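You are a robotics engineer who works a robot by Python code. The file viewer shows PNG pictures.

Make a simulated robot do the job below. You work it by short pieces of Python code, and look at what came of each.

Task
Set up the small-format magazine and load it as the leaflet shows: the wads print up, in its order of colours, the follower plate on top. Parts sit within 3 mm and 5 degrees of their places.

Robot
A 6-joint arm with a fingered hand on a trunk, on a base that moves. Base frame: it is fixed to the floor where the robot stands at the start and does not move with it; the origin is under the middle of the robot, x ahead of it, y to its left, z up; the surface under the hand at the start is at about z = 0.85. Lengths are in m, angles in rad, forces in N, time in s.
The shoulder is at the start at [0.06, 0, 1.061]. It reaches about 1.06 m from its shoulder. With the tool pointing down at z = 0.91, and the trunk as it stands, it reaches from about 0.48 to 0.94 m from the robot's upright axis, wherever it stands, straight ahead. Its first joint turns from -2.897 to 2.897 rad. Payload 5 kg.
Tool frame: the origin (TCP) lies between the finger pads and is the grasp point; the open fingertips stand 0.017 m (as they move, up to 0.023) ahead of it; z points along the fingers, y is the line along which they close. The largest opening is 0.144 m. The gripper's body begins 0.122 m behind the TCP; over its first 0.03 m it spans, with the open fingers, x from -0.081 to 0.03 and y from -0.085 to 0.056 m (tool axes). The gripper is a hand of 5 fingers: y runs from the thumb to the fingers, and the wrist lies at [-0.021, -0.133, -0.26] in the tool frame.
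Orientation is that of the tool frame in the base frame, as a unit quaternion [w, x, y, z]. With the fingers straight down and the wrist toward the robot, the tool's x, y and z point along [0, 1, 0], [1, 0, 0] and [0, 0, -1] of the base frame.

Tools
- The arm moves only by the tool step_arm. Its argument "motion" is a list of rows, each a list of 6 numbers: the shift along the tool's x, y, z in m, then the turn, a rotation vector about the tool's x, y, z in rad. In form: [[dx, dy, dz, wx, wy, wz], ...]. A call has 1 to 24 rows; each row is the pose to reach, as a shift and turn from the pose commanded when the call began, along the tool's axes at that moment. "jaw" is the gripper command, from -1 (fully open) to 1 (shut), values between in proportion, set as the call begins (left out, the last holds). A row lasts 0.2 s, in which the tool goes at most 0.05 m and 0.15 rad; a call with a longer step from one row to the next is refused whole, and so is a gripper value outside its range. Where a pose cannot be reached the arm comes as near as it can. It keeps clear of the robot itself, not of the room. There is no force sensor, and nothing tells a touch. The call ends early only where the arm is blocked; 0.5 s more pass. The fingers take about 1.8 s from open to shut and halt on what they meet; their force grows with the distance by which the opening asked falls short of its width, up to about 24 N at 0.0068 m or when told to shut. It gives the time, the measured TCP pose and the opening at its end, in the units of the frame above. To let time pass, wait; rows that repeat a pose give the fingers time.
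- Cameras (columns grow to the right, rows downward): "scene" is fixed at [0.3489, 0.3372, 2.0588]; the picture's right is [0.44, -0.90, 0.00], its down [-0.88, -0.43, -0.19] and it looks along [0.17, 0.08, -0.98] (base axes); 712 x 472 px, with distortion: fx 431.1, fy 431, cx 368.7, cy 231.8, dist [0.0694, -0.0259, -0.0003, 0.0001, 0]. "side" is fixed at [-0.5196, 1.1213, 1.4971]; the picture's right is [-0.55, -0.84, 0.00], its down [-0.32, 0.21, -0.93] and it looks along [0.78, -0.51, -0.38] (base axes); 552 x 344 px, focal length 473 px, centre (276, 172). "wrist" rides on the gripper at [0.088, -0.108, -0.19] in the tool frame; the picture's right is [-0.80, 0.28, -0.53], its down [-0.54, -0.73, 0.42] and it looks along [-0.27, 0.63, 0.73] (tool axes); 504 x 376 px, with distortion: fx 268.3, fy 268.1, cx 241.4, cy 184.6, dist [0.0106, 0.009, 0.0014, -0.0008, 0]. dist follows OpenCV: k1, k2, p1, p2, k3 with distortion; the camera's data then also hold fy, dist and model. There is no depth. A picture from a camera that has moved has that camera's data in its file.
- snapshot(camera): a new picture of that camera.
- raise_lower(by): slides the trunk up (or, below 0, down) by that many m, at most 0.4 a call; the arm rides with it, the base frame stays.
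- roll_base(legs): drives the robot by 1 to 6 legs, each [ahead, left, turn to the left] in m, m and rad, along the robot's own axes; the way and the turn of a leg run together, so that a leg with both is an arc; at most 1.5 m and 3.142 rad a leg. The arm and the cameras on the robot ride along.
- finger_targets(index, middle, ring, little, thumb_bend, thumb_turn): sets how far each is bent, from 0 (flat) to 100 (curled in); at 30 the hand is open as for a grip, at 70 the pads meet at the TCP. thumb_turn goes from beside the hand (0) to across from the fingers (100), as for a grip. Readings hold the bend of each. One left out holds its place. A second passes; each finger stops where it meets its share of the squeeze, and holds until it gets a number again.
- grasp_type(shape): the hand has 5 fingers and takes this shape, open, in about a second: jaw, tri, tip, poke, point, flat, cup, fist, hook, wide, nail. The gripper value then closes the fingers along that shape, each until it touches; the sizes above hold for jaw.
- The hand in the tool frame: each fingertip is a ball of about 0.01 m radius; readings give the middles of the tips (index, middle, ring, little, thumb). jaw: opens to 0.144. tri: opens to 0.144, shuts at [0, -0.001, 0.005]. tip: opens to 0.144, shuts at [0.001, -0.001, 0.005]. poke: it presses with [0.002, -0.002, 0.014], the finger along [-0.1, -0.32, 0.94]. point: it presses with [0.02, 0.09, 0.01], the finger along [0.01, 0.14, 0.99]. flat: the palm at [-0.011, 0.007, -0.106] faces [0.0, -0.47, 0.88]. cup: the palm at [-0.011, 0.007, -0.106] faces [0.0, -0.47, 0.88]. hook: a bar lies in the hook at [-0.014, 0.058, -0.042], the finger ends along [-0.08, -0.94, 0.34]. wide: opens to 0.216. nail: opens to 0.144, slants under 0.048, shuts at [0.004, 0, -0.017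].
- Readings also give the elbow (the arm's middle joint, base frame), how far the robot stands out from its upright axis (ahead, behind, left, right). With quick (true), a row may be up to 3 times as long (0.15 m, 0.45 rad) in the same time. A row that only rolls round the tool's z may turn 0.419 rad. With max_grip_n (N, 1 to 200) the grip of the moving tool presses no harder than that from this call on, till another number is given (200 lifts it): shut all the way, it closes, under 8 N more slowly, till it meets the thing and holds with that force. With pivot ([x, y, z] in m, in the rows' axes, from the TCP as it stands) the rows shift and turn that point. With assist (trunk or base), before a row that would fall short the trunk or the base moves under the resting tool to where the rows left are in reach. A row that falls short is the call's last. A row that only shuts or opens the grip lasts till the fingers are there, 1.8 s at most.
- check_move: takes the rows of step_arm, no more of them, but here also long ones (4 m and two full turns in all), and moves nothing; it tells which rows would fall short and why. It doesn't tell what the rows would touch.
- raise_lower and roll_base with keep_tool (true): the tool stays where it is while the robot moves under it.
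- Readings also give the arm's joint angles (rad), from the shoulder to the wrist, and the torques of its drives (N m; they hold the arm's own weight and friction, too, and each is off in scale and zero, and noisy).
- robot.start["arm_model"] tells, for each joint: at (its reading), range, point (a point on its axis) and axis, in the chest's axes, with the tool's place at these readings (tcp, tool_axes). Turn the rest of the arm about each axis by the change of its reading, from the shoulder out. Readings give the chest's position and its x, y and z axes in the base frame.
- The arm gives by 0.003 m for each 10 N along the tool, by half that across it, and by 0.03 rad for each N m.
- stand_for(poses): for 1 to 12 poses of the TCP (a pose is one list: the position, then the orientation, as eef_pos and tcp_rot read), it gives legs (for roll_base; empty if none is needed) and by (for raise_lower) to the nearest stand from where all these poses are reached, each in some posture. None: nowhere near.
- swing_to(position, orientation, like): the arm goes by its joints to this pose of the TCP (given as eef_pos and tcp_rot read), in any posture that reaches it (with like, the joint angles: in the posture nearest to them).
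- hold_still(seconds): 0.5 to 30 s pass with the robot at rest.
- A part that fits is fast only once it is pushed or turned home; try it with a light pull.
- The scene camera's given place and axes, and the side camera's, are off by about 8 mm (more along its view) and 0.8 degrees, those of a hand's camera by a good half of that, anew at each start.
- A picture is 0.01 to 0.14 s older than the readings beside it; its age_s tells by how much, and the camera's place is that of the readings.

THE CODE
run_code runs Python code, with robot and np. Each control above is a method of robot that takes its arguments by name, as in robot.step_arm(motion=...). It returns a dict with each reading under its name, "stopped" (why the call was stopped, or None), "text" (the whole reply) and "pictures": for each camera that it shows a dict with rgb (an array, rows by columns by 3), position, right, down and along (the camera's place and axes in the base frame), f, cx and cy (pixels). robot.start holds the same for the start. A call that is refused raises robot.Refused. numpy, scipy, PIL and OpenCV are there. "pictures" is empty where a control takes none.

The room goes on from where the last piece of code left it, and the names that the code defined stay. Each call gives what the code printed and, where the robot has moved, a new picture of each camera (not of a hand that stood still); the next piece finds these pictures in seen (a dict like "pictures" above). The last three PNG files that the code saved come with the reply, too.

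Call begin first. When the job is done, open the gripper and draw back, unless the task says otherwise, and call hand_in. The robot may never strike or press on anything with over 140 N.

Request:
begin()

```text
The code runs in /workdir/runs/start0.
clock: 0.0
eef_pos: [0.5122, -0.1073, 1.1324]
tcp_rot: [0.0, 0.707, 0.707, 0.0]
opening: 0.1437
shape: jaw
bend: [30.0, 30.0, 30.0, 30.0, 30.0, 97.0]
fingertips: [[0.0089, 0.0811, 0.0044], [-0.0159, 0.0819, 0.0058], [-0.0388, 0.0827, -0.0001], [-0.0611, 0.0799, -0.026], [-0.0008, -0.0829, 0.0035]]
joint angles: [0.386, -0.3, 0.0, 2.009, 0.042, 0.988, -0.782]
joint torques: [1.56, -14.79, 0.95, -26.6, 1.28, -1.36, 0.09]
elbow: [-0.0019, 0.0246, 1.4136]
trunk travel left (down, up): [-0.47, 0.12]
robot x, y, heading: [0.0021, 0.0016, -0.001]
stands out: [0.621, 0.319, 0.319, 0.319]
chest position: [0.0009, 0.0002, 1.0609]
chest axes: [[1.0, 0.0, -0.0003], [0.0, 1.0, -0.0002], [0.0003, 0.0002, 1.0]]
at 0 s; pictures: scene, wrist, side
```

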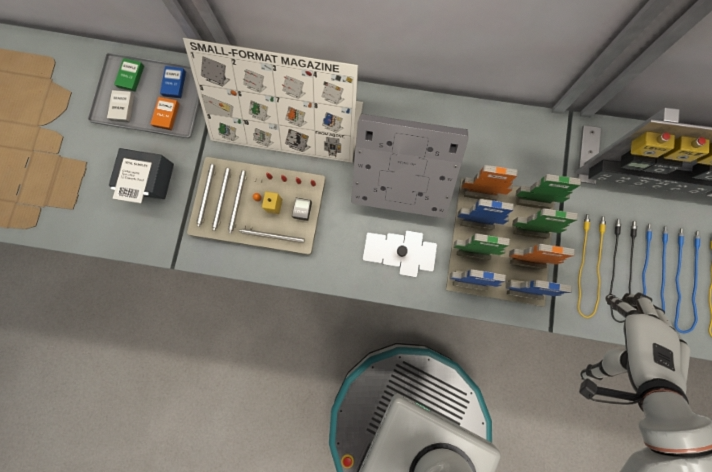

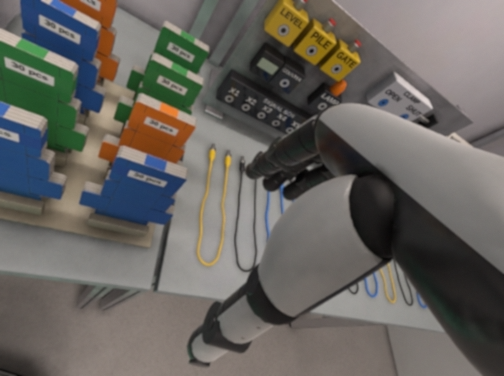

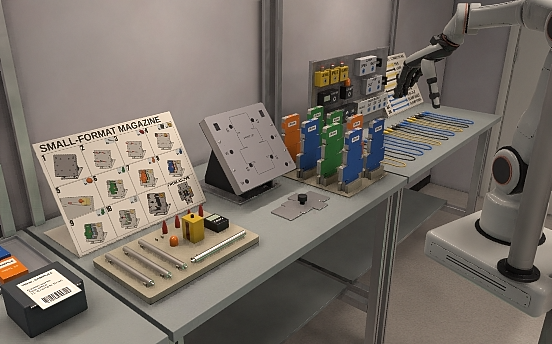

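```python
import cv2, json
from PIL import Image
print(robot.start.keys())
print(robot.start['arm_model'])
P=robot.start['pictures']
for k,v in P.items():
    print(k,{a:b for a,b in v.items() if a!='rgb'})
def crop(img,box,s,name):
    x0,y0,x1,y1=box
    im=Image.fromarray(img[y0:y1,x0:x1]).resize((int((x1-x0)*s),int((y1-y0)*s)),Image.LANCZOS)
    im.save(name)
crop(P['scene']['rgb'],(170,30,380,270),5,'a.png')
crop(P['scene']['rgb'],(340,100,600,320),5,'b.png')
crop(P['side']['rgb'],(20,90,400,320),4,'c.png')
```

```text
dict_keys(['stopped', 'text', 'clock', 'eef_pos', 'tcp_rot', 'opening', 'shape', 'bend', 'fingertips', 'joint angles', 'joint torques', 'elbow', 'trunk travel left (down, up)', 'robot x, y, heading', 'stands out', 'chest position', 'chest axes', 'pictures', 'arm_model'])
{'at': [0.38502, -0.30037, 0.0, 2.00957, 0.04259, 0.98803, -0.78173], 'range': [[-2.86234, 2.86234], [-1.46608, 2.05949], [0.0, 0.0], [0.03491, 2.56563], [-2.86234, 2.86234], [-2.86234, 2.86234], [-3.00197, 3.00197]], 'point': [[0.0597, -0.0002, -0.1714], [0.0596, -0.0002, 0.0003], [0.0305, 0.0116, 0.1016], [-0.0028, 0.025, 0.3497], [0.1227, -0.0259, 0.3704], [0.3788, -0.1296, 0.332], [0.4209, -0.1296, 0.2761]], 'axis': [[0.0003, 0.0002, -1.0], [0.3755, 0.9268, 0.0003], [0.0, 0.0, 0.0], [0.3755, 0.9268, 0.0003], [0.918, -0.3719, -0.1377], [0.7887, 0.6139, -0.0321], [0.602, -0.0004, -0.7985]], 'slides': [False, False, False, False, False, False, False], 'tcp': [0.5122, -0.1084, 0.0718], 'tool_axes': [[0.0008, 1.0, 0.0001], [1.0, -0.0008, 0.0003], [0.0003, 0.0001, -1.0]]}
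scene {'position': array([0.3489, 0.3372, 2.0588]), 'right': array([ 0.4394, -0.8983,  0.    ]), 'down': array([-0.8815, -0.4312, -0.1924]), 'along': array([ 0.1729,  0.0845, -0.9813]), 'f': 431.1, 'cx': 368.7, 'cy': 231.8, 'fy': 431.0, 'dist': array([ 0.0694, -0.0259, -0.0003,  0.0001,  0.    ]), 'model': 'radial', 'age_s': 0.107}
wrist {'position': array([ 0.4057, -0.0201,  1.3212]), 'right': array([ 0.2822, -0.7972,  0.5337]), 'down': array([-0.7268, -0.5408, -0.4235]), 'along': array([ 0.6263, -0.2684, -0.7319]), 'f': 268.3, 'cx': 241.4, 'cy': 184.6, 'fy': 268.1, 'dist': array([ 0.0106,  0.009 ,  0.0014, -0.0008,  0.    ]), 'model': 'radial', 'age_s': 0.044}
side {'position': array([-0.5196,  1.1213,  1.4971]), 'right': array([-0.5457, -0.838 ,  0.    ]), 'down': array([-0.3164,  0.2061, -0.926 ]), 'along': array([ 0.7759, -0.5053, -0.3776]), 'f': 472.6, 'cx': 276.0, 'cy': 172.0, 'age_s': 0.085}
at 0 s; pictures: a.png, b.png, c.png
```

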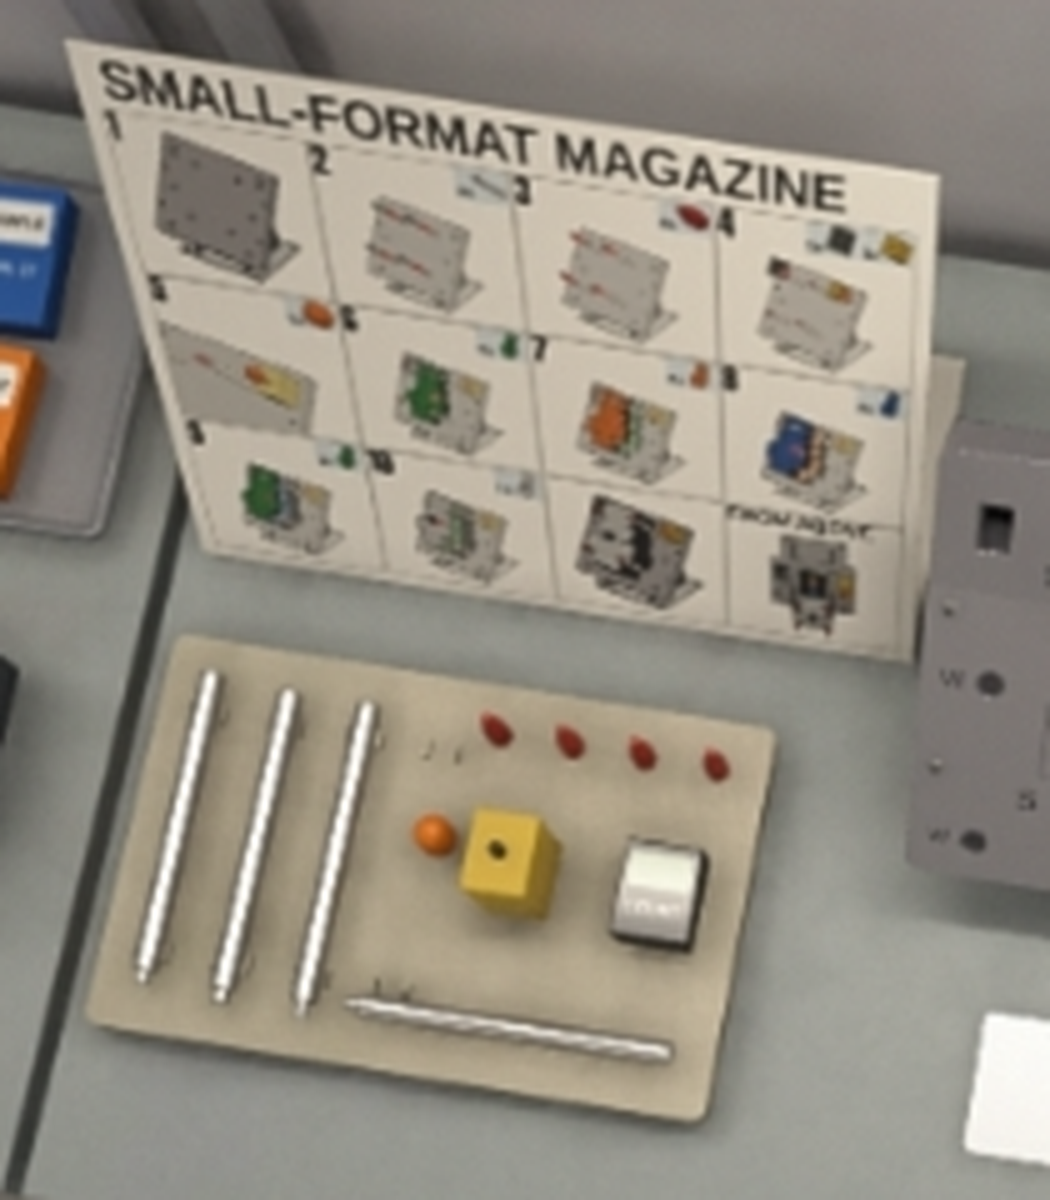

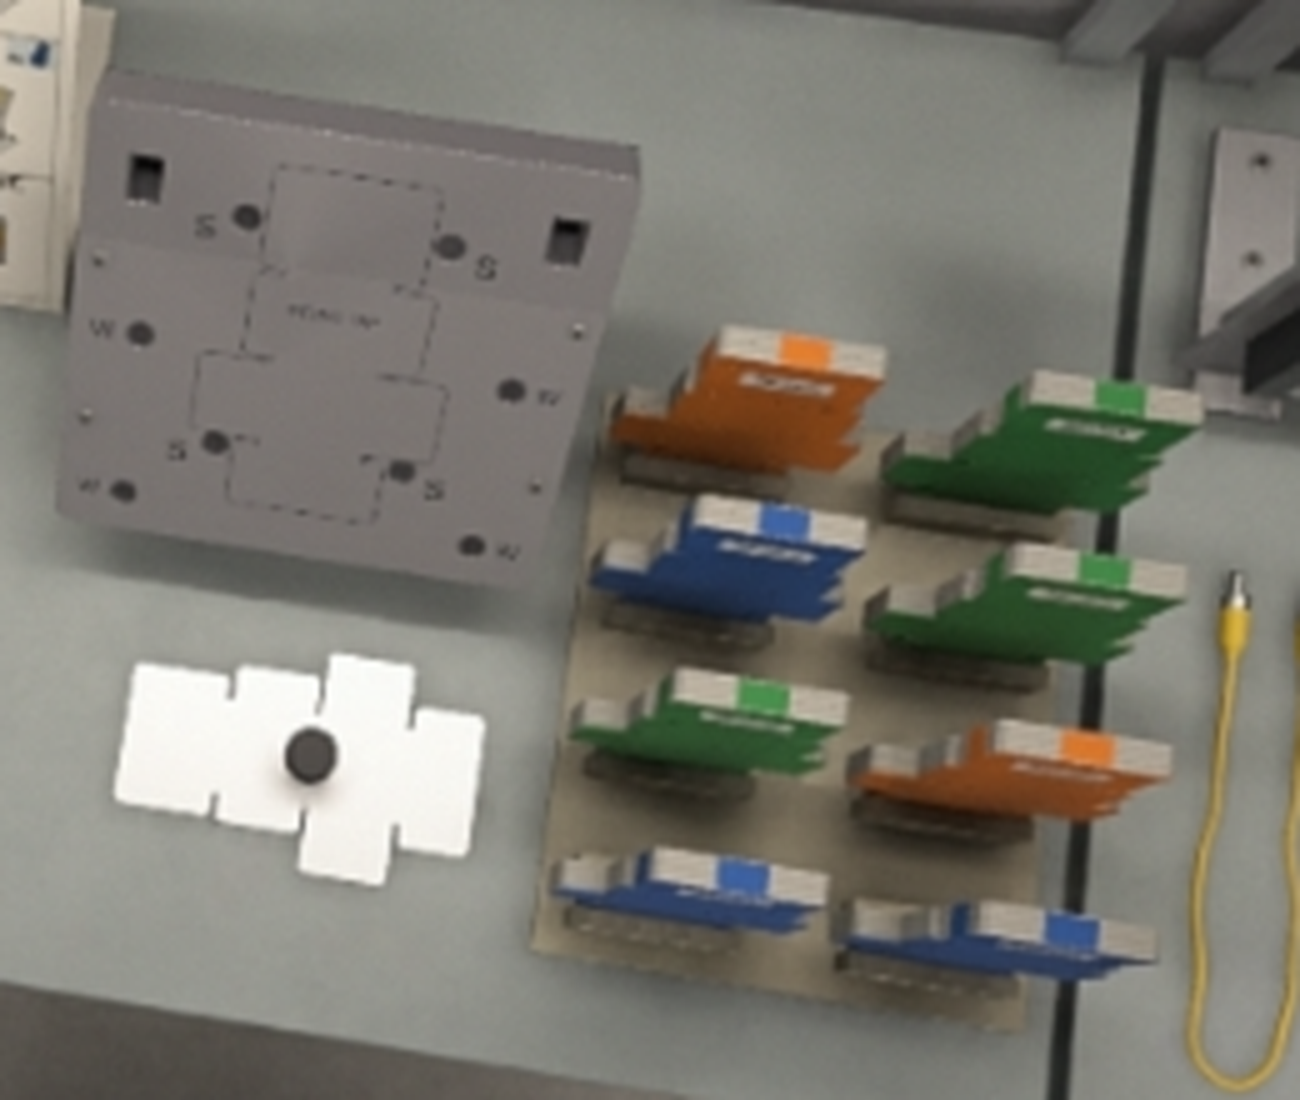

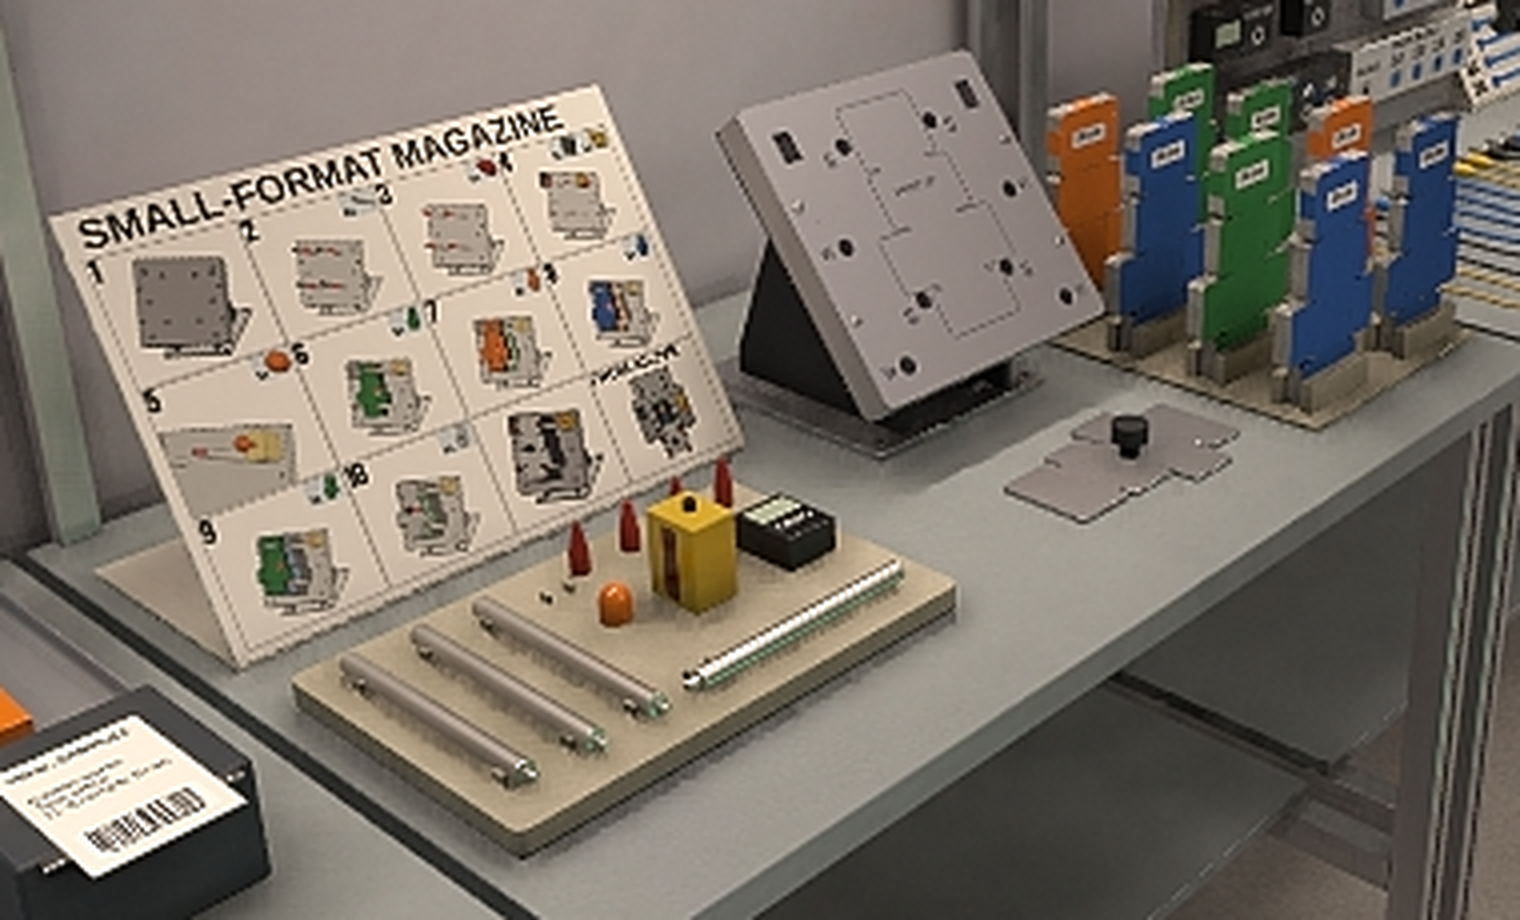

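```python
from scipy.spatial.transform import Rotation as Rot
np.set_printoptions(precision=4,suppress=True,linewidth=150)
def Kd(c):
    K=np.array([[c['f'],0,c['cx']],[0,c.get('fy',c['f']),c['cy']],[0,0,1.]])
    d=np.array(c.get('dist',np.zeros(5)),float)
    return K,d
def camR(c):
    M=np.array([c['right'],c['down'],c['along']],float).T
    U,_,Vt=np.linalg.svd(M); return U@Vt
def ray(c,uv):
    K,d=Kd(c)
    p=cv2.undistortPoints(np.array([[uv]],float),K,d)[0,0]
    v=camR(c)@np.array([p[0],p[1],1.]); return np.array(c['position'],float),v/np.linalg.norm(v)
def proj(c,X):
    K,d=Kd(c); X=np.atleast_2d(np.array(X,float))
    Xc=(X-np.array(c['position']))@camR(c)
    return cv2.projectPoints(Xc,np.zeros(3),np.zeros(3),K,d)[0][:,0,:]
def onz(c,uv,z):
    o,v=ray(c,uv); return o+v*(z-o[2])/v[2]
def onplane(c,uv,p0,n):
    o,v=ray(c,uv); return o+v*((p0-o)@n)/(v@n)
def tri(obs):
    A=np.zeros((3,3));b=np.zeros(3);rs=[]
    for c,uv in obs:
        o,v=ray(c,uv);M=np.eye(3)-np.outer(v,v);A+=M;b+=M@o;rs.append((o,M))
    X=np.linalg.solve(A,b)
    return X,np.array([np.linalg.norm(M@(X-o)) for o,M in rs])
S0=P['scene'];D0=P['side']
sa=lambda x,y:((x+.5)/5+170-.5,(y+.5)/5+30-.5)
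sb=lambda x,y:((x+.5)/5+340-.5,(y+.5)/5+100-.5)
sc=lambda x,y:((x+.5)/4+20-.5,(y+.5)/4+90-.5)
pts={'leafTL':(sa(66,40),sc(50,218)),'leafTR':(sa(938,175),sc(597,86)),'leafBL':(sa(203,550),sc(240,665)),'leafBR':(sa(910,660),sc(745,445)),
'S_ul':(sb(246,216),sc(844,147)),'S_ur':(sb(451,246),sc(930,120)),'S_ll':(sb(215,441),sc(923,300)),'S_lr':(sb(401,470),sc(1006,266)),
'W_ul':(sb(140,333),sc(846,247)),'W_ur':(sb(511,390),sc(1009,188)),'W_ll':(sb(123,490),sc(908,365)),'W_lr':(sb(471,545),sc(1066,296)),
'sqL':(sb(146,177),sc(788,147)),'sqR':(sb(567,241),sc(965,93)),'knob':(sb(310,755),sc(1129,422)),'ytop':(sa(497,850),sc(689,500)),
'trayFL':(sa(87,1020),sc(520,835)),'trayFR':(sa(708,1118),sc(955,580)),'trayBL':(sa(180,635),sc(294,680)),'lamp':(sa(433,833),sc(615,595)),
'rackFL':(sb(532,950),sc(1315,425)),'folFL':(sb(115,800),sc(1083,520))}
for k,(a,b) in pts.items():
    print(k,*tri([(S0,a),(D0,b)]))
```

```text
leafTL [0.7429 1.0219 1.1186] [0.0005 0.0005]
leafTR [0.866  0.6194 1.1176] [0.002 0.002]
leafBL [0.6038 0.9791 0.8546] [0.001 0.001]
leafBR [0.7264 0.5762 0.8529] [0.0028 0.0028]
S_ul [0.7384 0.4724 1.0761] [0.0024 0.0024]
S_ur [0.768  0.3776 1.0758] [0.0021 0.0021]
S_ll [0.6616 0.4485 0.9688] [0.0019 0.0019]
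S_lr [0.6901 0.3543 0.9688] [0.0017 0.0017]
W_ul [0.6824 0.5024 1.0165] [0.0019 0.0019]
W_ur [0.7372 0.3213 1.0162] [0.0019 0.0019]
W_ll [0.6244 0.4843 0.9362] [0.0022 0.0022]
W_lr [0.6789 0.3035 0.9357] [0.0021 0.0021]
sqL [0.7315 0.523  1.086 ] [0.002 0.002]
sqR [0.7905 0.3295 1.0859] [0.0011 0.0011]
knob [0.5479 0.3326 0.8799] [0.0016 0.0016]
ytop [0.5076 0.7117 0.9368] [0.001 0.001]
trayFL [0.3313 0.8927 0.8627] [0.0013 0.0013]
trayFR [0.4338 0.5571 0.865 ] [0.0004 0.0004]
trayBL [0.55   0.9583 0.8656] [0.0019 0.0019]
lamp [0.5081 0.7662 0.8839] [0.0009 0.0009]
rackFL [0.508  0.1762 0.8529] [0.0013 0.0013]
folFL [0.4817 0.4207 0.8495] [0.0012 0.0012]
at 0 s; pictures: none, as the robot has not moved
```

```python
TH=np.radians(17.0)
RT=Rot.from_euler('z',TH).as_matrix()   # table frame -> base
def B(p): return RT@np.array(p,float)
def T(p): return RT.T@np.array(p,float)
for k,(a,b) in pts.items():
    print(k,T(tri([(S0,a),(D0,b)])[0]))
for uv in [(0,248),(172,269),(400,300),(552,333),(700,352)]:
    print(uv,T(onz(S0,uv,0.85)))
AM=robot.start['arm_model']
q_at=np.array(AM['at']);JP=np.array(AM['point']);JA=np.array(AM['axis']);JR=np.array(AM['range'])
JA=np.array([a/np.linalg.norm(a) if np.linalg.norm(a)>0 else a for a in JA])
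T0=np.eye(4);T0[:3,:3]=Rot.from_matrix(np.array(AM['tool_axes']).T).as_matrix();T0[:3,3]=AM['tcp']
IDX=[0,1,3,4,5,6]
def rotm(a,t):
    Kx=np.array([[0,-a[2],a[1]],[a[2],0,-a[0]],[-a[1],a[0],0]])
    return np.eye(3)+np.sin(t)*Kx+(1-np.cos(t))*Kx@Kx
def fk(q,full=False):
    M=np.eye(4);ps=[];axs=[]
    for i in IDX:
        ps.append(M[:3,:3]@JP[i]+M[:3,3]);axs.append(M[:3,:3]@JA[i])
        R=rotm(JA[i],q[i]-q_at[i]);A=np.eye(4);A[:3,:3]=R;A[:3,3]=JP[i]-R@JP[i];M=M@A
    M=M@T0
    return (M,np.array(ps),np.array(axs)) if full else M
def ik(p,R,q0,it=80):
    q=np.array(q0,float).copy()
    for _ in range(it):
        M,ps,axs=fk(q,True)
        e=np.r_[p-M[:3,3],0.3*Rot.from_matrix(R@M[:3,:3].T).as_rotvec()]
        if np.linalg.norm(e)<1e-5:break
        J=np.vstack([np.cross(axs,M[:3,3]-ps).T,0.3*axs.T])
        dq=J.T@np.linalg.solve(J@J.T+1e-4*np.eye(6),e)
        m=np.abs(dq).max()
        if m>0.3:dq*=0.3/m
        q[IDX]+=dq;q=np.clip(q,JR[:,0],JR[:,1])
    return q,np.linalg.norm(e)
M,ps,axs=fk(q_at,True)
print('joint pts in tool frame',(ps-M[:3,3])@M[:3,:3]); print(axs@M[:3,:3])
print(robot.start['text'])
```

```text
leafTL [1.0092 0.76   1.1186]
leafTR [1.0092 0.3392 1.1176]
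leafBL [0.8637 0.7597 0.8546]
leafBR [0.8631 0.3386 0.8529]
S_ul [0.8442 0.2359 1.0761]
S_ur [0.8449 0.1366 1.0758]
S_ll [0.7638 0.2355 0.9688]
S_lr [0.7636 0.1371 0.9688]
W_ul [0.7995 0.2809 1.0165]
W_ur [0.7989 0.0917 1.0162]
W_ll [0.7387 0.2806 0.9362]
W_lr [0.7379 0.0918 0.9357]
sqL [0.8524 0.2862 1.086 ]
sqR [0.8523 0.084  1.0859]
knob [0.6212 0.1579 0.8799]
ytop [0.6935 0.5322 0.9368]
trayFL [0.5778 0.7569 0.8627]
trayFR [0.5777 0.406  0.865 ]
trayBL [0.8062 0.7556 0.8656]
lamp [0.7099 0.5842 0.8839]
rackFL [0.5373 0.02   0.8529]
folFL [0.5837 0.2615 0.8495]
(0, 248) [0.4622 1.2485 0.85  ]
(172, 269) [0.4764 0.7799 0.85  ]
(400, 300) [0.4901 0.142  0.85  ]
(552, 333) [ 0.4696 -0.2737  0.85  ]
(700, 352) [ 0.4854 -0.6521  0.85  ]
joint pts in tool frame [[ 0.1078 -0.4527  0.2431]
 [ 0.1078 -0.4527  0.0714]
 [ 0.133  -0.515  -0.278 ]
 [ 0.0822 -0.3895 -0.2987]
 [-0.0213 -0.1333 -0.2602]
 [-0.0213 -0.0912 -0.2043]]
[[ 0.0001 -0.      1.    ]
 [ 0.9271  0.3748 -0.0001]
 [ 0.9271  0.3748 -0.0001]
 [-0.3712  0.9183  0.1379]
 [ 0.6145  0.7882  0.0324]
 [ 0.      0.6018  0.7987]]
clock: 0.0
eef_pos: [0.5122, -0.1073, 1.1324]
tcp_rot: [0.0, 0.707, 0.707, 0.0]
opening: 0.1437
shape: jaw
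bend: [30.0, 30.0, 30.0, 30.0, 30.0, 97.0]
fingertips: [[0.0089, 0.0811, 0.0044], [-0.0159, 0.0819, 0.0058], [-0.0388, 0.0827, -0.0001], [-0.0611, 0.0799, -0.026], [-0.0008, -0.0829, 0.0035]]
joint angles: [0.386, -0.3, 0.0, 2.009, 0.042, 0.988, -0.782]
joint torques: [1.56, -14.79, 0.95, -26.6, 1.28, -1.36, 0.09]
elbow: [-0.0019, 0.0246, 1.4136]
trunk travel left (down, up): [-0.47, 0.12]
robot x, y, heading: [0.0021, 0.0016, -0.001]
stands out: [0.621, 0.319, 0.319, 0.319]
chest position: [0.0009, 0.0002, 1.0609]
chest axes: [[1.0, 0.0, -0.0003], [0.0, 1.0, -0.0002], [0.0003, 0.0002, 1.0]]
at 0 s; pictures: none, as the robot has not moved
```

```python
def q2R(q): return Rot.from_quat([q[1],q[2],q[3],q[0]]).as_matrix()
def R2q(R):
    q=Rot.from_matrix(R).as_quat(); return [float(q[3]),float(q[0]),float(q[1]),float(q[2])]
ST={'r':robot.start}
def upd(r):
    ST['r']=r
    if r.get('stopped'): print('STOPPED',r['stopped'])
    return r
def pose(r=None):
    r=r or ST['r']; return T(r['eef_pos']),RT.T@q2R(r['tcp_rot'])
def show(r=None):
    r=r or ST['r']; p,R=pose(r)
    print('t',r['clock'],'p',p,'x',R[:,0],'y',R[:,1],'z',R[:,2],'open',r['opening'],'q',r['joint angles'])
r=upd(robot.raise_lower(by=0.1)); print(r['text'])
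r=upd(robot.roll_base(legs=[[0,0,TH],[0.0,0.35,0]])); print(r['text'])
show()
```

```text
clock: 1.8
eef_pos: [0.5124, -0.1074, 1.233]
tcp_rot: [-0.001, 0.707, 0.707, 0.0]
opening: 0.1437
shape: jaw
bend: [30.0, 30.0, 30.0, 30.0, 30.0, 97.0]
fingertips: [[0.0089, 0.0811, 0.0044], [-0.0159, 0.0819, 0.0058], [-0.0388, 0.0827, -0.0001], [-0.0611, 0.0799, -0.026], [-0.0008, -0.0829, 0.0035]]
joint angles: [0.386, -0.302, 0.0, 2.005, 0.04, 0.995, -0.782]
joint torques: [1.49, -15.32, 1.2, -26.63, 1.14, -1.27, 0.09]
elbow: [-0.003, 0.0274, 1.5087]
trunk travel left (down, up): [-0.57, 0.02]
robot x, y, heading: [0.0021, 0.0016, -0.001]
stands out: [0.62, 0.319, 0.319, 0.319]
chest position: [0.0003, 0.0007, 1.1593]
chest axes: [[1.0, 0.0, -0.0003], [0.0, 1.0, -0.0002], [0.0003, 0.0002, 1.0]]
clock: 5.1
eef_pos: [0.4207, 0.3789, 1.2331]
tcp_rot: [0.001, 0.597, 0.802, -0.001]
opening: 0.1437
shape: jaw
bend: [30.0, 30.0, 30.0, 30.0, 30.0, 97.0]
fingertips: [[0.0089, 0.0811, 0.0044], [-0.0159, 0.0819, 0.0058], [-0.0388, 0.0827, -0.0001], [-0.0611, 0.0799, -0.026], [-0.0008, -0.0829, 0.0035]]
joint angles: [0.386, -0.302, 0.0, 2.005, 0.038, 0.995, -0.78]
joint torques: [0.92, -15.08, 0.97, -26.36, 1.38, -1.25, -0.01]
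elbow: [-0.1112, 0.3593, 1.5093]
trunk travel left (down, up): [-0.568, 0.022]
robot x, y, heading: [-0.1039, 0.3354, 0.294]
stands out: [0.62, 0.319, 0.319, 0.319]
chest position: [-0.1016, 0.3357, 1.1598]
chest axes: [[0.9576, 0.2882, -0.0003], [-0.2882, 0.9576, 0.0003], [0.0004, -0.0002, 1.0]]
t 5.1 p [0.5131 0.2393 1.2331] x [ 0.0057  1.     -0.0028] y [ 1.     -0.0057 -0.0004] z [-0.0004 -0.0028 -1.    ] open 0.1437 q [0.386, -0.302, 0.0, 2.005, 0.038, 0.995, -0.78]
at 5 s; pictures: scene, wrist, side
```

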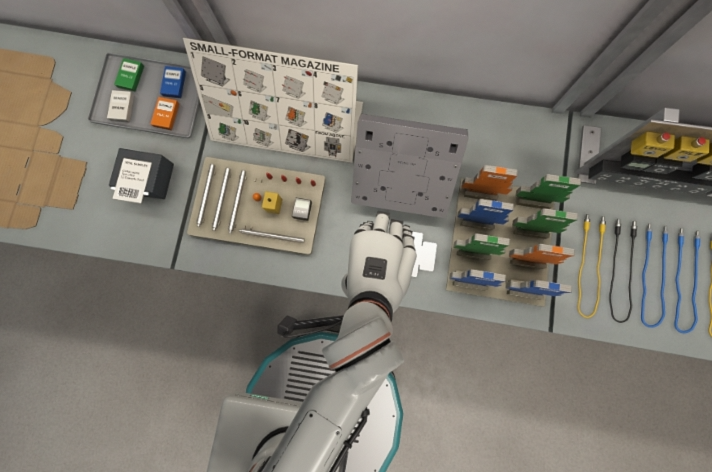

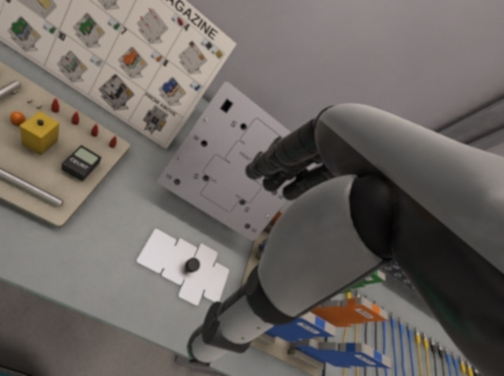

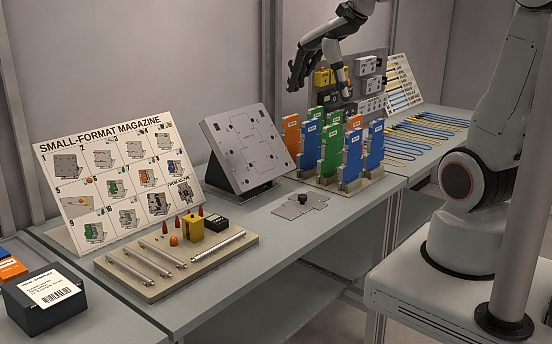

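```python
W0=P['wrist']
Rt0=q2R(robot.start['tcp_rot'])
RC=Rt0.T@camR(W0); PC=np.array([0.088,-0.108,-0.19])
print(RC, Rt0.T@(W0['position']-np.array(robot.start['eef_pos'])))
def unit(v): v=np.array(v,float); return v/np.linalg.norm(v)
def Ryz(y,z):
    z=unit(z); y=np.array(y,float); y=unit(y-z*(y@z)); return np.array([np.cross(y,z),y,z]).T
def chest(r=None):
    r=r or ST['r']; return T(r['chest position']),RT.T@np.array(r['chest axes']).T
def ikT(p,R,q0=None,ch=None):
    c,Rc=ch or chest()
    if q0 is None:q0=ST['r']['joint angles']
    return ik(Rc.T@(np.array(p)-c),Rc.T@R,q0)
def ikall(p,R,ch=None,n=40):
    rng=np.random.default_rng(0);out=[]
    for i in range(n):
        q0=rng.uniform(JR[:,0],JR[:,1]);q0[0]=rng.uniform(-1,1);q0[1]=rng.uniform(-.5,1);q0[3]=rng.uniform(1,2.3)
        q,e=ikT(p,R,q0,ch)
        if e<1e-3 and not any(np.abs(q-o).max()<0.05 for o in out):out.append(q)
    return out
# obstacles: oriented boxes in table frame (centre, R, half)
def Ry_(deg): return Rot.from_euler('y',deg,degrees=True).as_matrix()
OBS={'table':(np.array([0.9,0,0.82]),np.eye(3),np.array([0.425,2,0.03])),
 'wall':(np.array([1.2,0,1.3]),np.eye(3),np.array([0.1,2,0.6])),
 'leaf':(np.array([0.936,0.55,0.986]),Ry_(-61.1),np.array([0.152,0.212,0.003])),
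 'plate':(np.array([0.81,0.186,1.01]),Ry_(-53),np.array([0.125,0.122,0.012])),
 'rack':(np.array([0.67,-0.10,0.95]),np.eye(3),np.array([0.13,0.12,0.1])),
 'tray':(np.array([0.692,0.581,0.857]),np.eye(3),np.array([0.115,0.176,0.008])),
 'yellow':(np.array([0.6935,0.532,0.90]),np.eye(3),np.array([0.022,0.022,0.038])),
 'board':(np.array([0.85,-0.55,1.0]),np.eye(3),np.array([0.12,0.27,0.25]))}
def boxd(X,b):
    c,R,h=b; d=np.abs((X-c)@R)-h
    return np.linalg.norm(np.maximum(d,0),axis=-1)+np.minimum(d.max(axis=-1),0)
BODY=np.array([[0.088,-0.108,-0.19,0.03],[0.05,-0.12,-0.22,0.03],[-0.021,-0.133,-0.26,0.05],[-0.021,-0.091,-0.204,0.045],[-0.021,-0.05,-0.15,0.04],
 [0.005,0.03,-0.11,0.025],[-0.025,0.03,-0.11,0.025],[-0.058,0.025,-0.115,0.024],[0.0,-0.01,-0.13,0.032],[-0.05,-0.01,-0.135,0.03],[0.0,-0.05,-0.11,0.03]])
def fingers_open(op=0.144):
    h=op/2+0.01
    return np.array([[0.009,h,0.005,0.011],[-0.016,h,0.006,0.011],[-0.039,h,0,0.011],[-0.061,h,-0.022,0.011],[0,-h,0.004,0.011],
      [0.009,(h+0.09)/2,-0.05,0.013],[-0.016,(h+0.09)/2,-0.05,0.013],[-0.039,(h+0.09)/2,-0.055,0.013],[-0.061,(h+0.08)/2,-0.06,0.013],[0,-(h+0.07)/2,-0.05,0.015]])
def clear(p,R,q=None,op=0.144,ch=None,fing=True):
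    Sx=np.vstack([BODY,fingers_open(op)]) if fing else BODY
    X=Sx[:,:3]@R.T+p; rad=Sx[:,3]
    if q is not None:
        c,Rc=ch or chest(); _,ps,_=fk(q,True); ps=ps@Rc.T+c
        arm=np.array([ps[2]+(ps[4]-ps[2])*t for t in np.linspace(0,1,8)]+[ps[1]+(ps[2]-ps[1])*t for t in np.linspace(0,1,5)])
        X=np.vstack([X,arm]);rad=np.r_[rad,np.full(len(arm),0.055)]
    return {k:(round(float((boxd(X,b)-rad).min()),3),int((boxd(X,b)-rad).argmin())) for k,b in OBS.items()}
def path(p0,R0,p1,R1,v=0.04,w=0.12):
    rv=Rot.from_matrix(R0.T@R1).as_rotvec()
    n=int(max(1,np.ceil(np.linalg.norm(p1-p0)/v),np.ceil(np.linalg.norm(rv)/w)))
    return [(p0+(p1-p0)*i/n,R0@Rot.from_rotvec(rv*i/n).as_matrix()) for i in range(1,n+1)]
def plan(way,op=0.144,start=None,q0=None,ch=None,verbose=True,fing=True):
    p0,R0=start or pose(); q=np.array(q0 if q0 is not None else ST['r']['joint angles']); ok=True
    for (p1,R1) in way:
        p1=np.array(p1,float);mn={};me=0;dq=0
        for p,R in path(p0,R0,p1,R1,0.02,0.06):
            qn,e=ikT(p,R,q,ch);dq=max(dq,np.abs(qn-q).max());q=qn;me=max(me,e)
            for k,v in clear(p,R,q,op,ch,fing).items():
                if k not in mn or v[0]<mn[k][0]:mn[k]=v
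        if me>1e-3:ok=False
        if verbose:print('ik %.4f dq %.2f'%(me,dq),np.round(q,2),{k:v for k,v in mn.items() if v[0]<0.06})
        p0,R0=p1,R1
    return ok,q
CMD={'p':None}
def sync(): CMD['p'],CMD['R']=pose()
def goto(p,R=None,v=0.04,w=0.12,jaw=None,hold=0,**kw):
    if CMD['p'] is None: sync()
    p=np.array(p,float); R=CMD['R'] if R is None else R
    seq=path(CMD['p'],CMD['R'],p,R,v,w)+[(p,R)]*hold
    while seq:
        ch_,seq=seq[:24],seq[24:]
        p0,R0=CMD['p'],CMD['R']
        rows=[[float(x) for x in np.r_[R0.T@(a-p0),Rot.from_matrix(R0.T@b).as_rotvec()]] for a,b in ch_]
        k=dict(kw)
        if jaw is not None:k['jaw']=float(jaw)
        r=upd(robot.step_arm(motion=rows,**k))
        CMD['p'],CMD['R']=ch_[-1]
        pm,Rm=pose()
        if r.get('stopped') or np.linalg.norm(pm-CMD['p'])>0.015:
            print('SHORT',r['text']); sync(); raise RuntimeError('short')
    return r
def campose(cpos,target,uv=(170,130),roll=0):
    # tool pose such that target is seen at pixel uv, camera at cpos; roll about view ray (deg)
    d=unit(np.array(target)-np.array(cpos)); 
    dt=RC@unit([(uv[0]-241.4)/268.3,(uv[1]-184.6)/268.1,1])
    # reference: tool y-z plane as upright as can be
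    up=np.array([0,0,1.]) if abs(d[2])<0.95 else np.array([1.,0,0])
    e2=unit(np.cross(up,d)); e3=np.cross(d,e2)
    f2=unit(np.array([1,0,0])-dt*dt[0]); f3=np.cross(dt,f2)
    R=np.array([d,e2,e3]).T@np.array([dt,f2,f3])
    R=Rot.from_rotvec(d*np.radians(roll)).as_matrix()@R
    return np.array(cpos)-R@PC,R
LN=np.array([-0.876,0,0.483])
tg=np.array([0.94,0.55,0.995])
for roll in (-40,-20,0,20):
    p,R=campose(tg+LN*0.30+[0,0,0.03],tg,(200,130),roll); print(roll,p,R[:,2]); plan([(p,R)])
```

```text
[[-0.7972 -0.5408 -0.2684]
 [ 0.2822 -0.7268  0.6263]
 [-0.5337  0.4235  0.732 ]] [ 0.0872 -0.1065 -0.1888]
-40 [0.8589 0.4506 1.0576] [ 0.278  -0.4369 -0.8555]
ik 0.0000 dq 0.06 [-0.22  0.64  0.    1.36 -0.76  0.44 -0.05] {'leaf': (0.021, 12)}
-20 [0.8398 0.4541 1.0289] [ 0.2139 -0.2196 -0.9519]
ik 0.0000 dq 0.06 [-0.18  0.61  0.    1.48 -0.65  0.31  0.24] {'leaf': (0.024, 12), 'plate': (0.049, 14)}
0 [0.8226 0.4692 1.003 ] [ 0.1948  0.0241 -0.9806]
ik 0.0000 dq 0.10 [-0.16  0.59  0.    1.59 -0.61  0.17  0.61] {'leaf': (0.026, 12), 'plate': (0.041, 14), 'yellow': (0.057, 15)}
20 [0.8092 0.4941 0.983 ] [ 0.223   0.2649 -0.9381]
ik 0.0000 dq 0.61 [-0.15  0.58  0.    1.69 -1.49  0.04  1.91] {'leaf': (0.029, 12), 'plate': (0.041, 14), 'yellow': (0.021, 15)}
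at 5 s; pictures: none, as the robot has not moved
```

```python
VIEWS=[]
def keep(r=None,tag=''):
    r=robot.snapshot(camera='wrist'); c=dict(r['pictures']['wrist']); c['tag']=tag
    c['eef']=np.array(r.get('eef_pos',ST['r']['eef_pos']));c['rot']=np.array(r.get('tcp_rot',ST['r']['tcp_rot']))
    VIEWS.append(c); return c
def big(c,name,s=3,box=None):
    img=c['rgb']; box=box or (0,0,img.shape[1],img.shape[0]); crop(img,box,s,name)
p,R=campose(tg+LN*0.33+[0,0,0.03],tg,(190,120),-40)
p0,R0=pose()
ok,q=plan([(np.array([0.7,0.42,1.2]),R),(p,R)])
goto([0.7,0.42,1.2],R); goto(p,R); show()
r=robot.snapshot(camera='wrist'); print(r.keys(), r['text'])
c=keep(tag='leaf'); big(c,'a.png')
```

```text
ik 0.0000 dq 0.07 [-0.26  0.07  0.    1.81 -0.81  0.58 -0.07] {}
ik 0.0000 dq 0.05 [-0.24  0.54  0.    1.49 -0.95  0.45  0.15] {'leaf': (0.056, 12)}
t 9.0 p [0.8309 0.4421 1.0798] x [-0.3416  0.7661 -0.5443] y [0.8956 0.441  0.0587] z [ 0.285  -0.4674 -0.8368] open 0.144 q [-0.236, 0.527, 0.0, 1.489, -0.935, 0.454, 0.127]
dict_keys(['stopped', 'text', 'taken', 'pictures']) taken
at 9 s; pictures: scene, wrist, side, a.png
```

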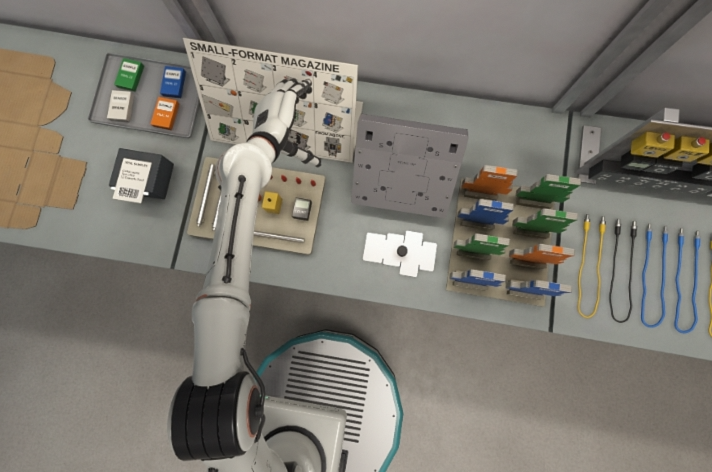

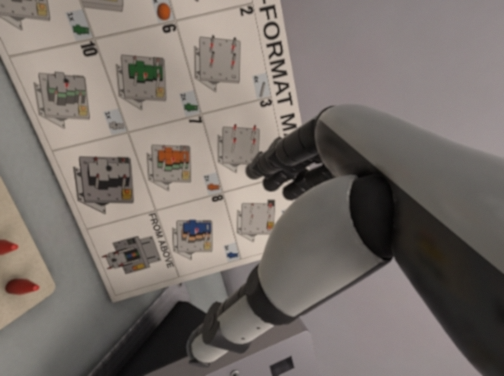

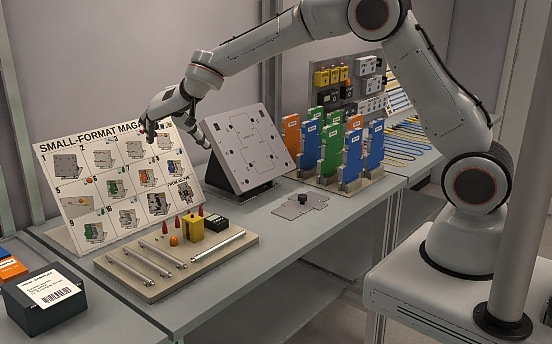

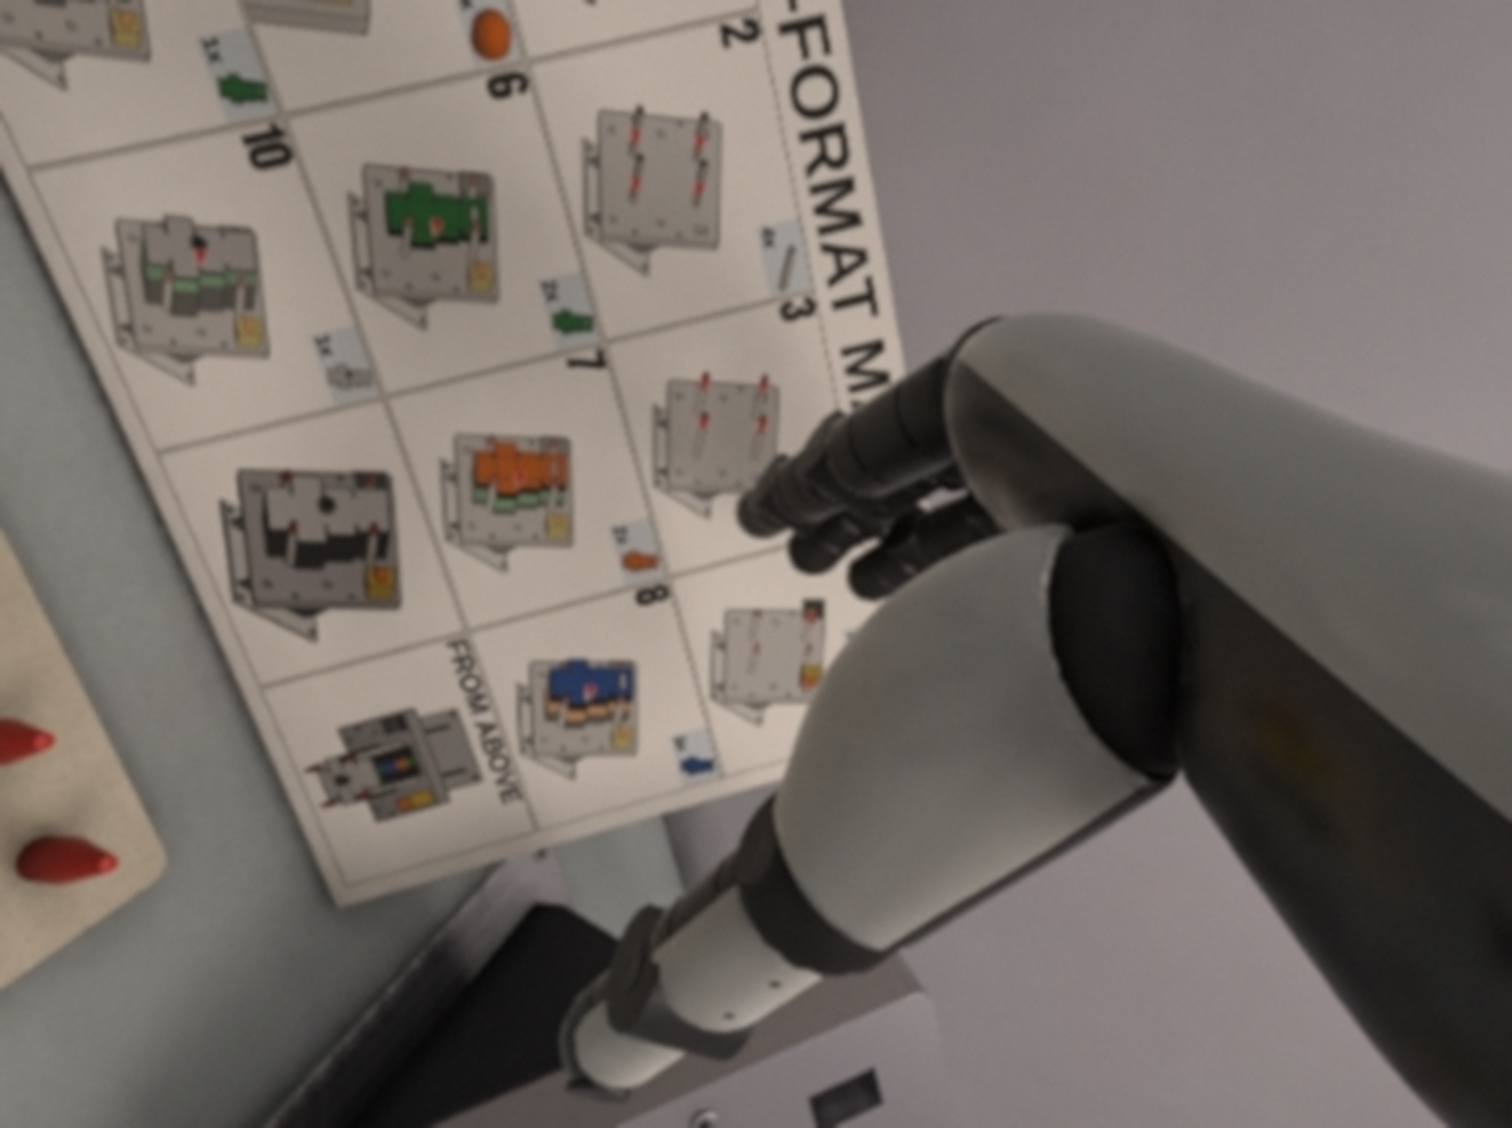

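```python
def rectify(c,o,ex,ey,w,h,res):
    # o, ex, ey in table frame; picture of w x h m, res m/px; x along ex, rows along ey
    nx,ny=int(w/res),int(h/res)
    gx,gy=np.meshgrid(np.arange(nx)*res,np.arange(ny)*res)
    X=np.array(o)+gx[...,None]*np.array(ex)+gy[...,None]*np.array(ey)
    uv=fproj(c,X.reshape(-1,3)).reshape(ny,nx,2).astype(np.float32)
    return cv2.remap(c['rgb'],uv[...,0],uv[...,1],cv2.INTER_CUBIC)
def fproj(c,XT):
    X=np.atleast_2d(XT)@RT.T
    K,d=Kd(c); Xc=(X-np.array(c['position']))@camR(c)
    z=np.maximum(Xc[:,2],1e-4);x=Xc[:,0]/z;y=Xc[:,1]/z;r2=x*x+y*y
    f=1+d[0]*r2+d[1]*r2*r2+d[4]*r2**3
    xd=x*f+2*d[2]*x*y+d[3]*(r2+2*x*x);yd=y*f+d[2]*(r2+2*y*y)+2*d[3]*x*y
    out=np.c_[K[0,0]*xd+K[0,2],K[1,1]*yd+K[1,2]]
    out[(r2>2.0)]=-100
    return out
def enh(im,g=1.0):
    f=im.astype(np.float32); m=np.percentile(f,99.5); return np.clip((f/m)**g*255,0,255).astype(np.uint8)
LD=unit([-0.146,0,-0.265]);LO=np.array([1.009,0.76,1.118])
def leafpt(x,y): return LO+np.array([0,-x,0])+LD*y
ims=[]
for i,(x,y) in enumerate([(0.33,0.09),(0.10,0.11)]):
    t=leafpt(x,y)
    p,R=campose(t+LN*0.27+[0,0,0.02],t,(130,110),-40)
    ok,q=plan([(p,R)])
    ims.append((p,R))
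```

```text
ik 0.0000 dq 0.03 [-0.04  0.62  0.    1.33 -1.18  0.28  0.35] {'leaf': (0.01, 11), 'plate': (0.005, 15)}
ik 0.0000 dq 0.10 [-0.39  0.76  0.    1.14 -1.37  0.65  0.48] {'leaf': (0.008, 11)}
at 9 s; pictures: none, as the robot has not moved
```

```python
goto(CMD['p']+LN*0.03+[0,0,0.02])
r=upd(robot.grasp_type(shape='fist')); print(r['fingertips'])
FIST=np.array([[0.01,0.04,-0.04,0.022],[-0.025,0.04,-0.04,0.022],[-0.06,0.04,-0.045,0.022],[0.01,-0.04,-0.06,0.03]])
_fo=fingers_open
def fingers_open(op=0.144): return FIST if op is None else _fo(op)
ims=[]
for i,(x,y) in enumerate([(0.32,0.08),(0.10,0.11)]):
    t=leafpt(x,y)
    p,R=campose(t+LN*0.26+[0,0,0.02],t,(140,110),-50)
    ok,q=plan([(p,R)],op=None)
    ims.append((p,R))
```

```text
[[0.0085, -0.0087, -0.0771], [-0.0144, -0.0114, -0.0743], [-0.0352, -0.015, -0.0858], [-0.0524, -0.0142, -0.0896], [0.0287, 0.0293, -0.0277]]
ik 0.0000 dq 0.05 [-0.08  0.69  0.    1.19 -0.99  0.34 -0.04] {'leaf': (0.046, 11), 'plate': (0.037, 14)}
ik 0.0000 dq 0.08 [-0.4   0.84  0.    1.   -1.28  0.67  0.19] {'leaf': (0.044, 11)}
at 11 s; pictures: scene, wrist, side
```

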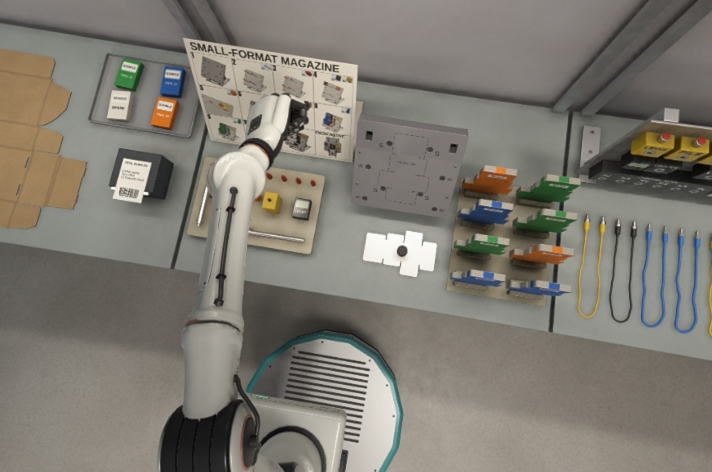

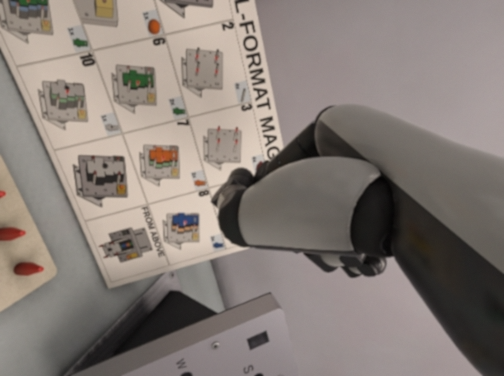

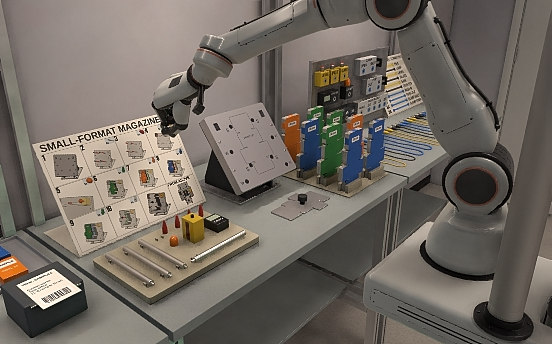

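```python
FIST=np.array([[0.01,0.04,-0.05,0.022],[-0.025,0.04,-0.05,0.022],[-0.06,0.04,-0.055,0.022],[0.0287,0.029,-0.028,0.013],[0.02,-0.02,-0.06,0.025]])
cs=[]
for p,R in ims:
    goto(p,R); cs.append(keep(tag='leaf'))
Image.fromarray(enh(rectify(cs[0],leafpt(0.19,0.0),[0,-1,0],LD,0.25,0.23,0.00018))).save('a.png')
Image.fromarray(enh(rectify(cs[1],leafpt(-0.01,0.02),[0,-1,0],LD,0.25,0.28,0.0002))).save('b.png')
```

```text
at 15 s; pictures: scene, wrist, side, a.png, b.png
```

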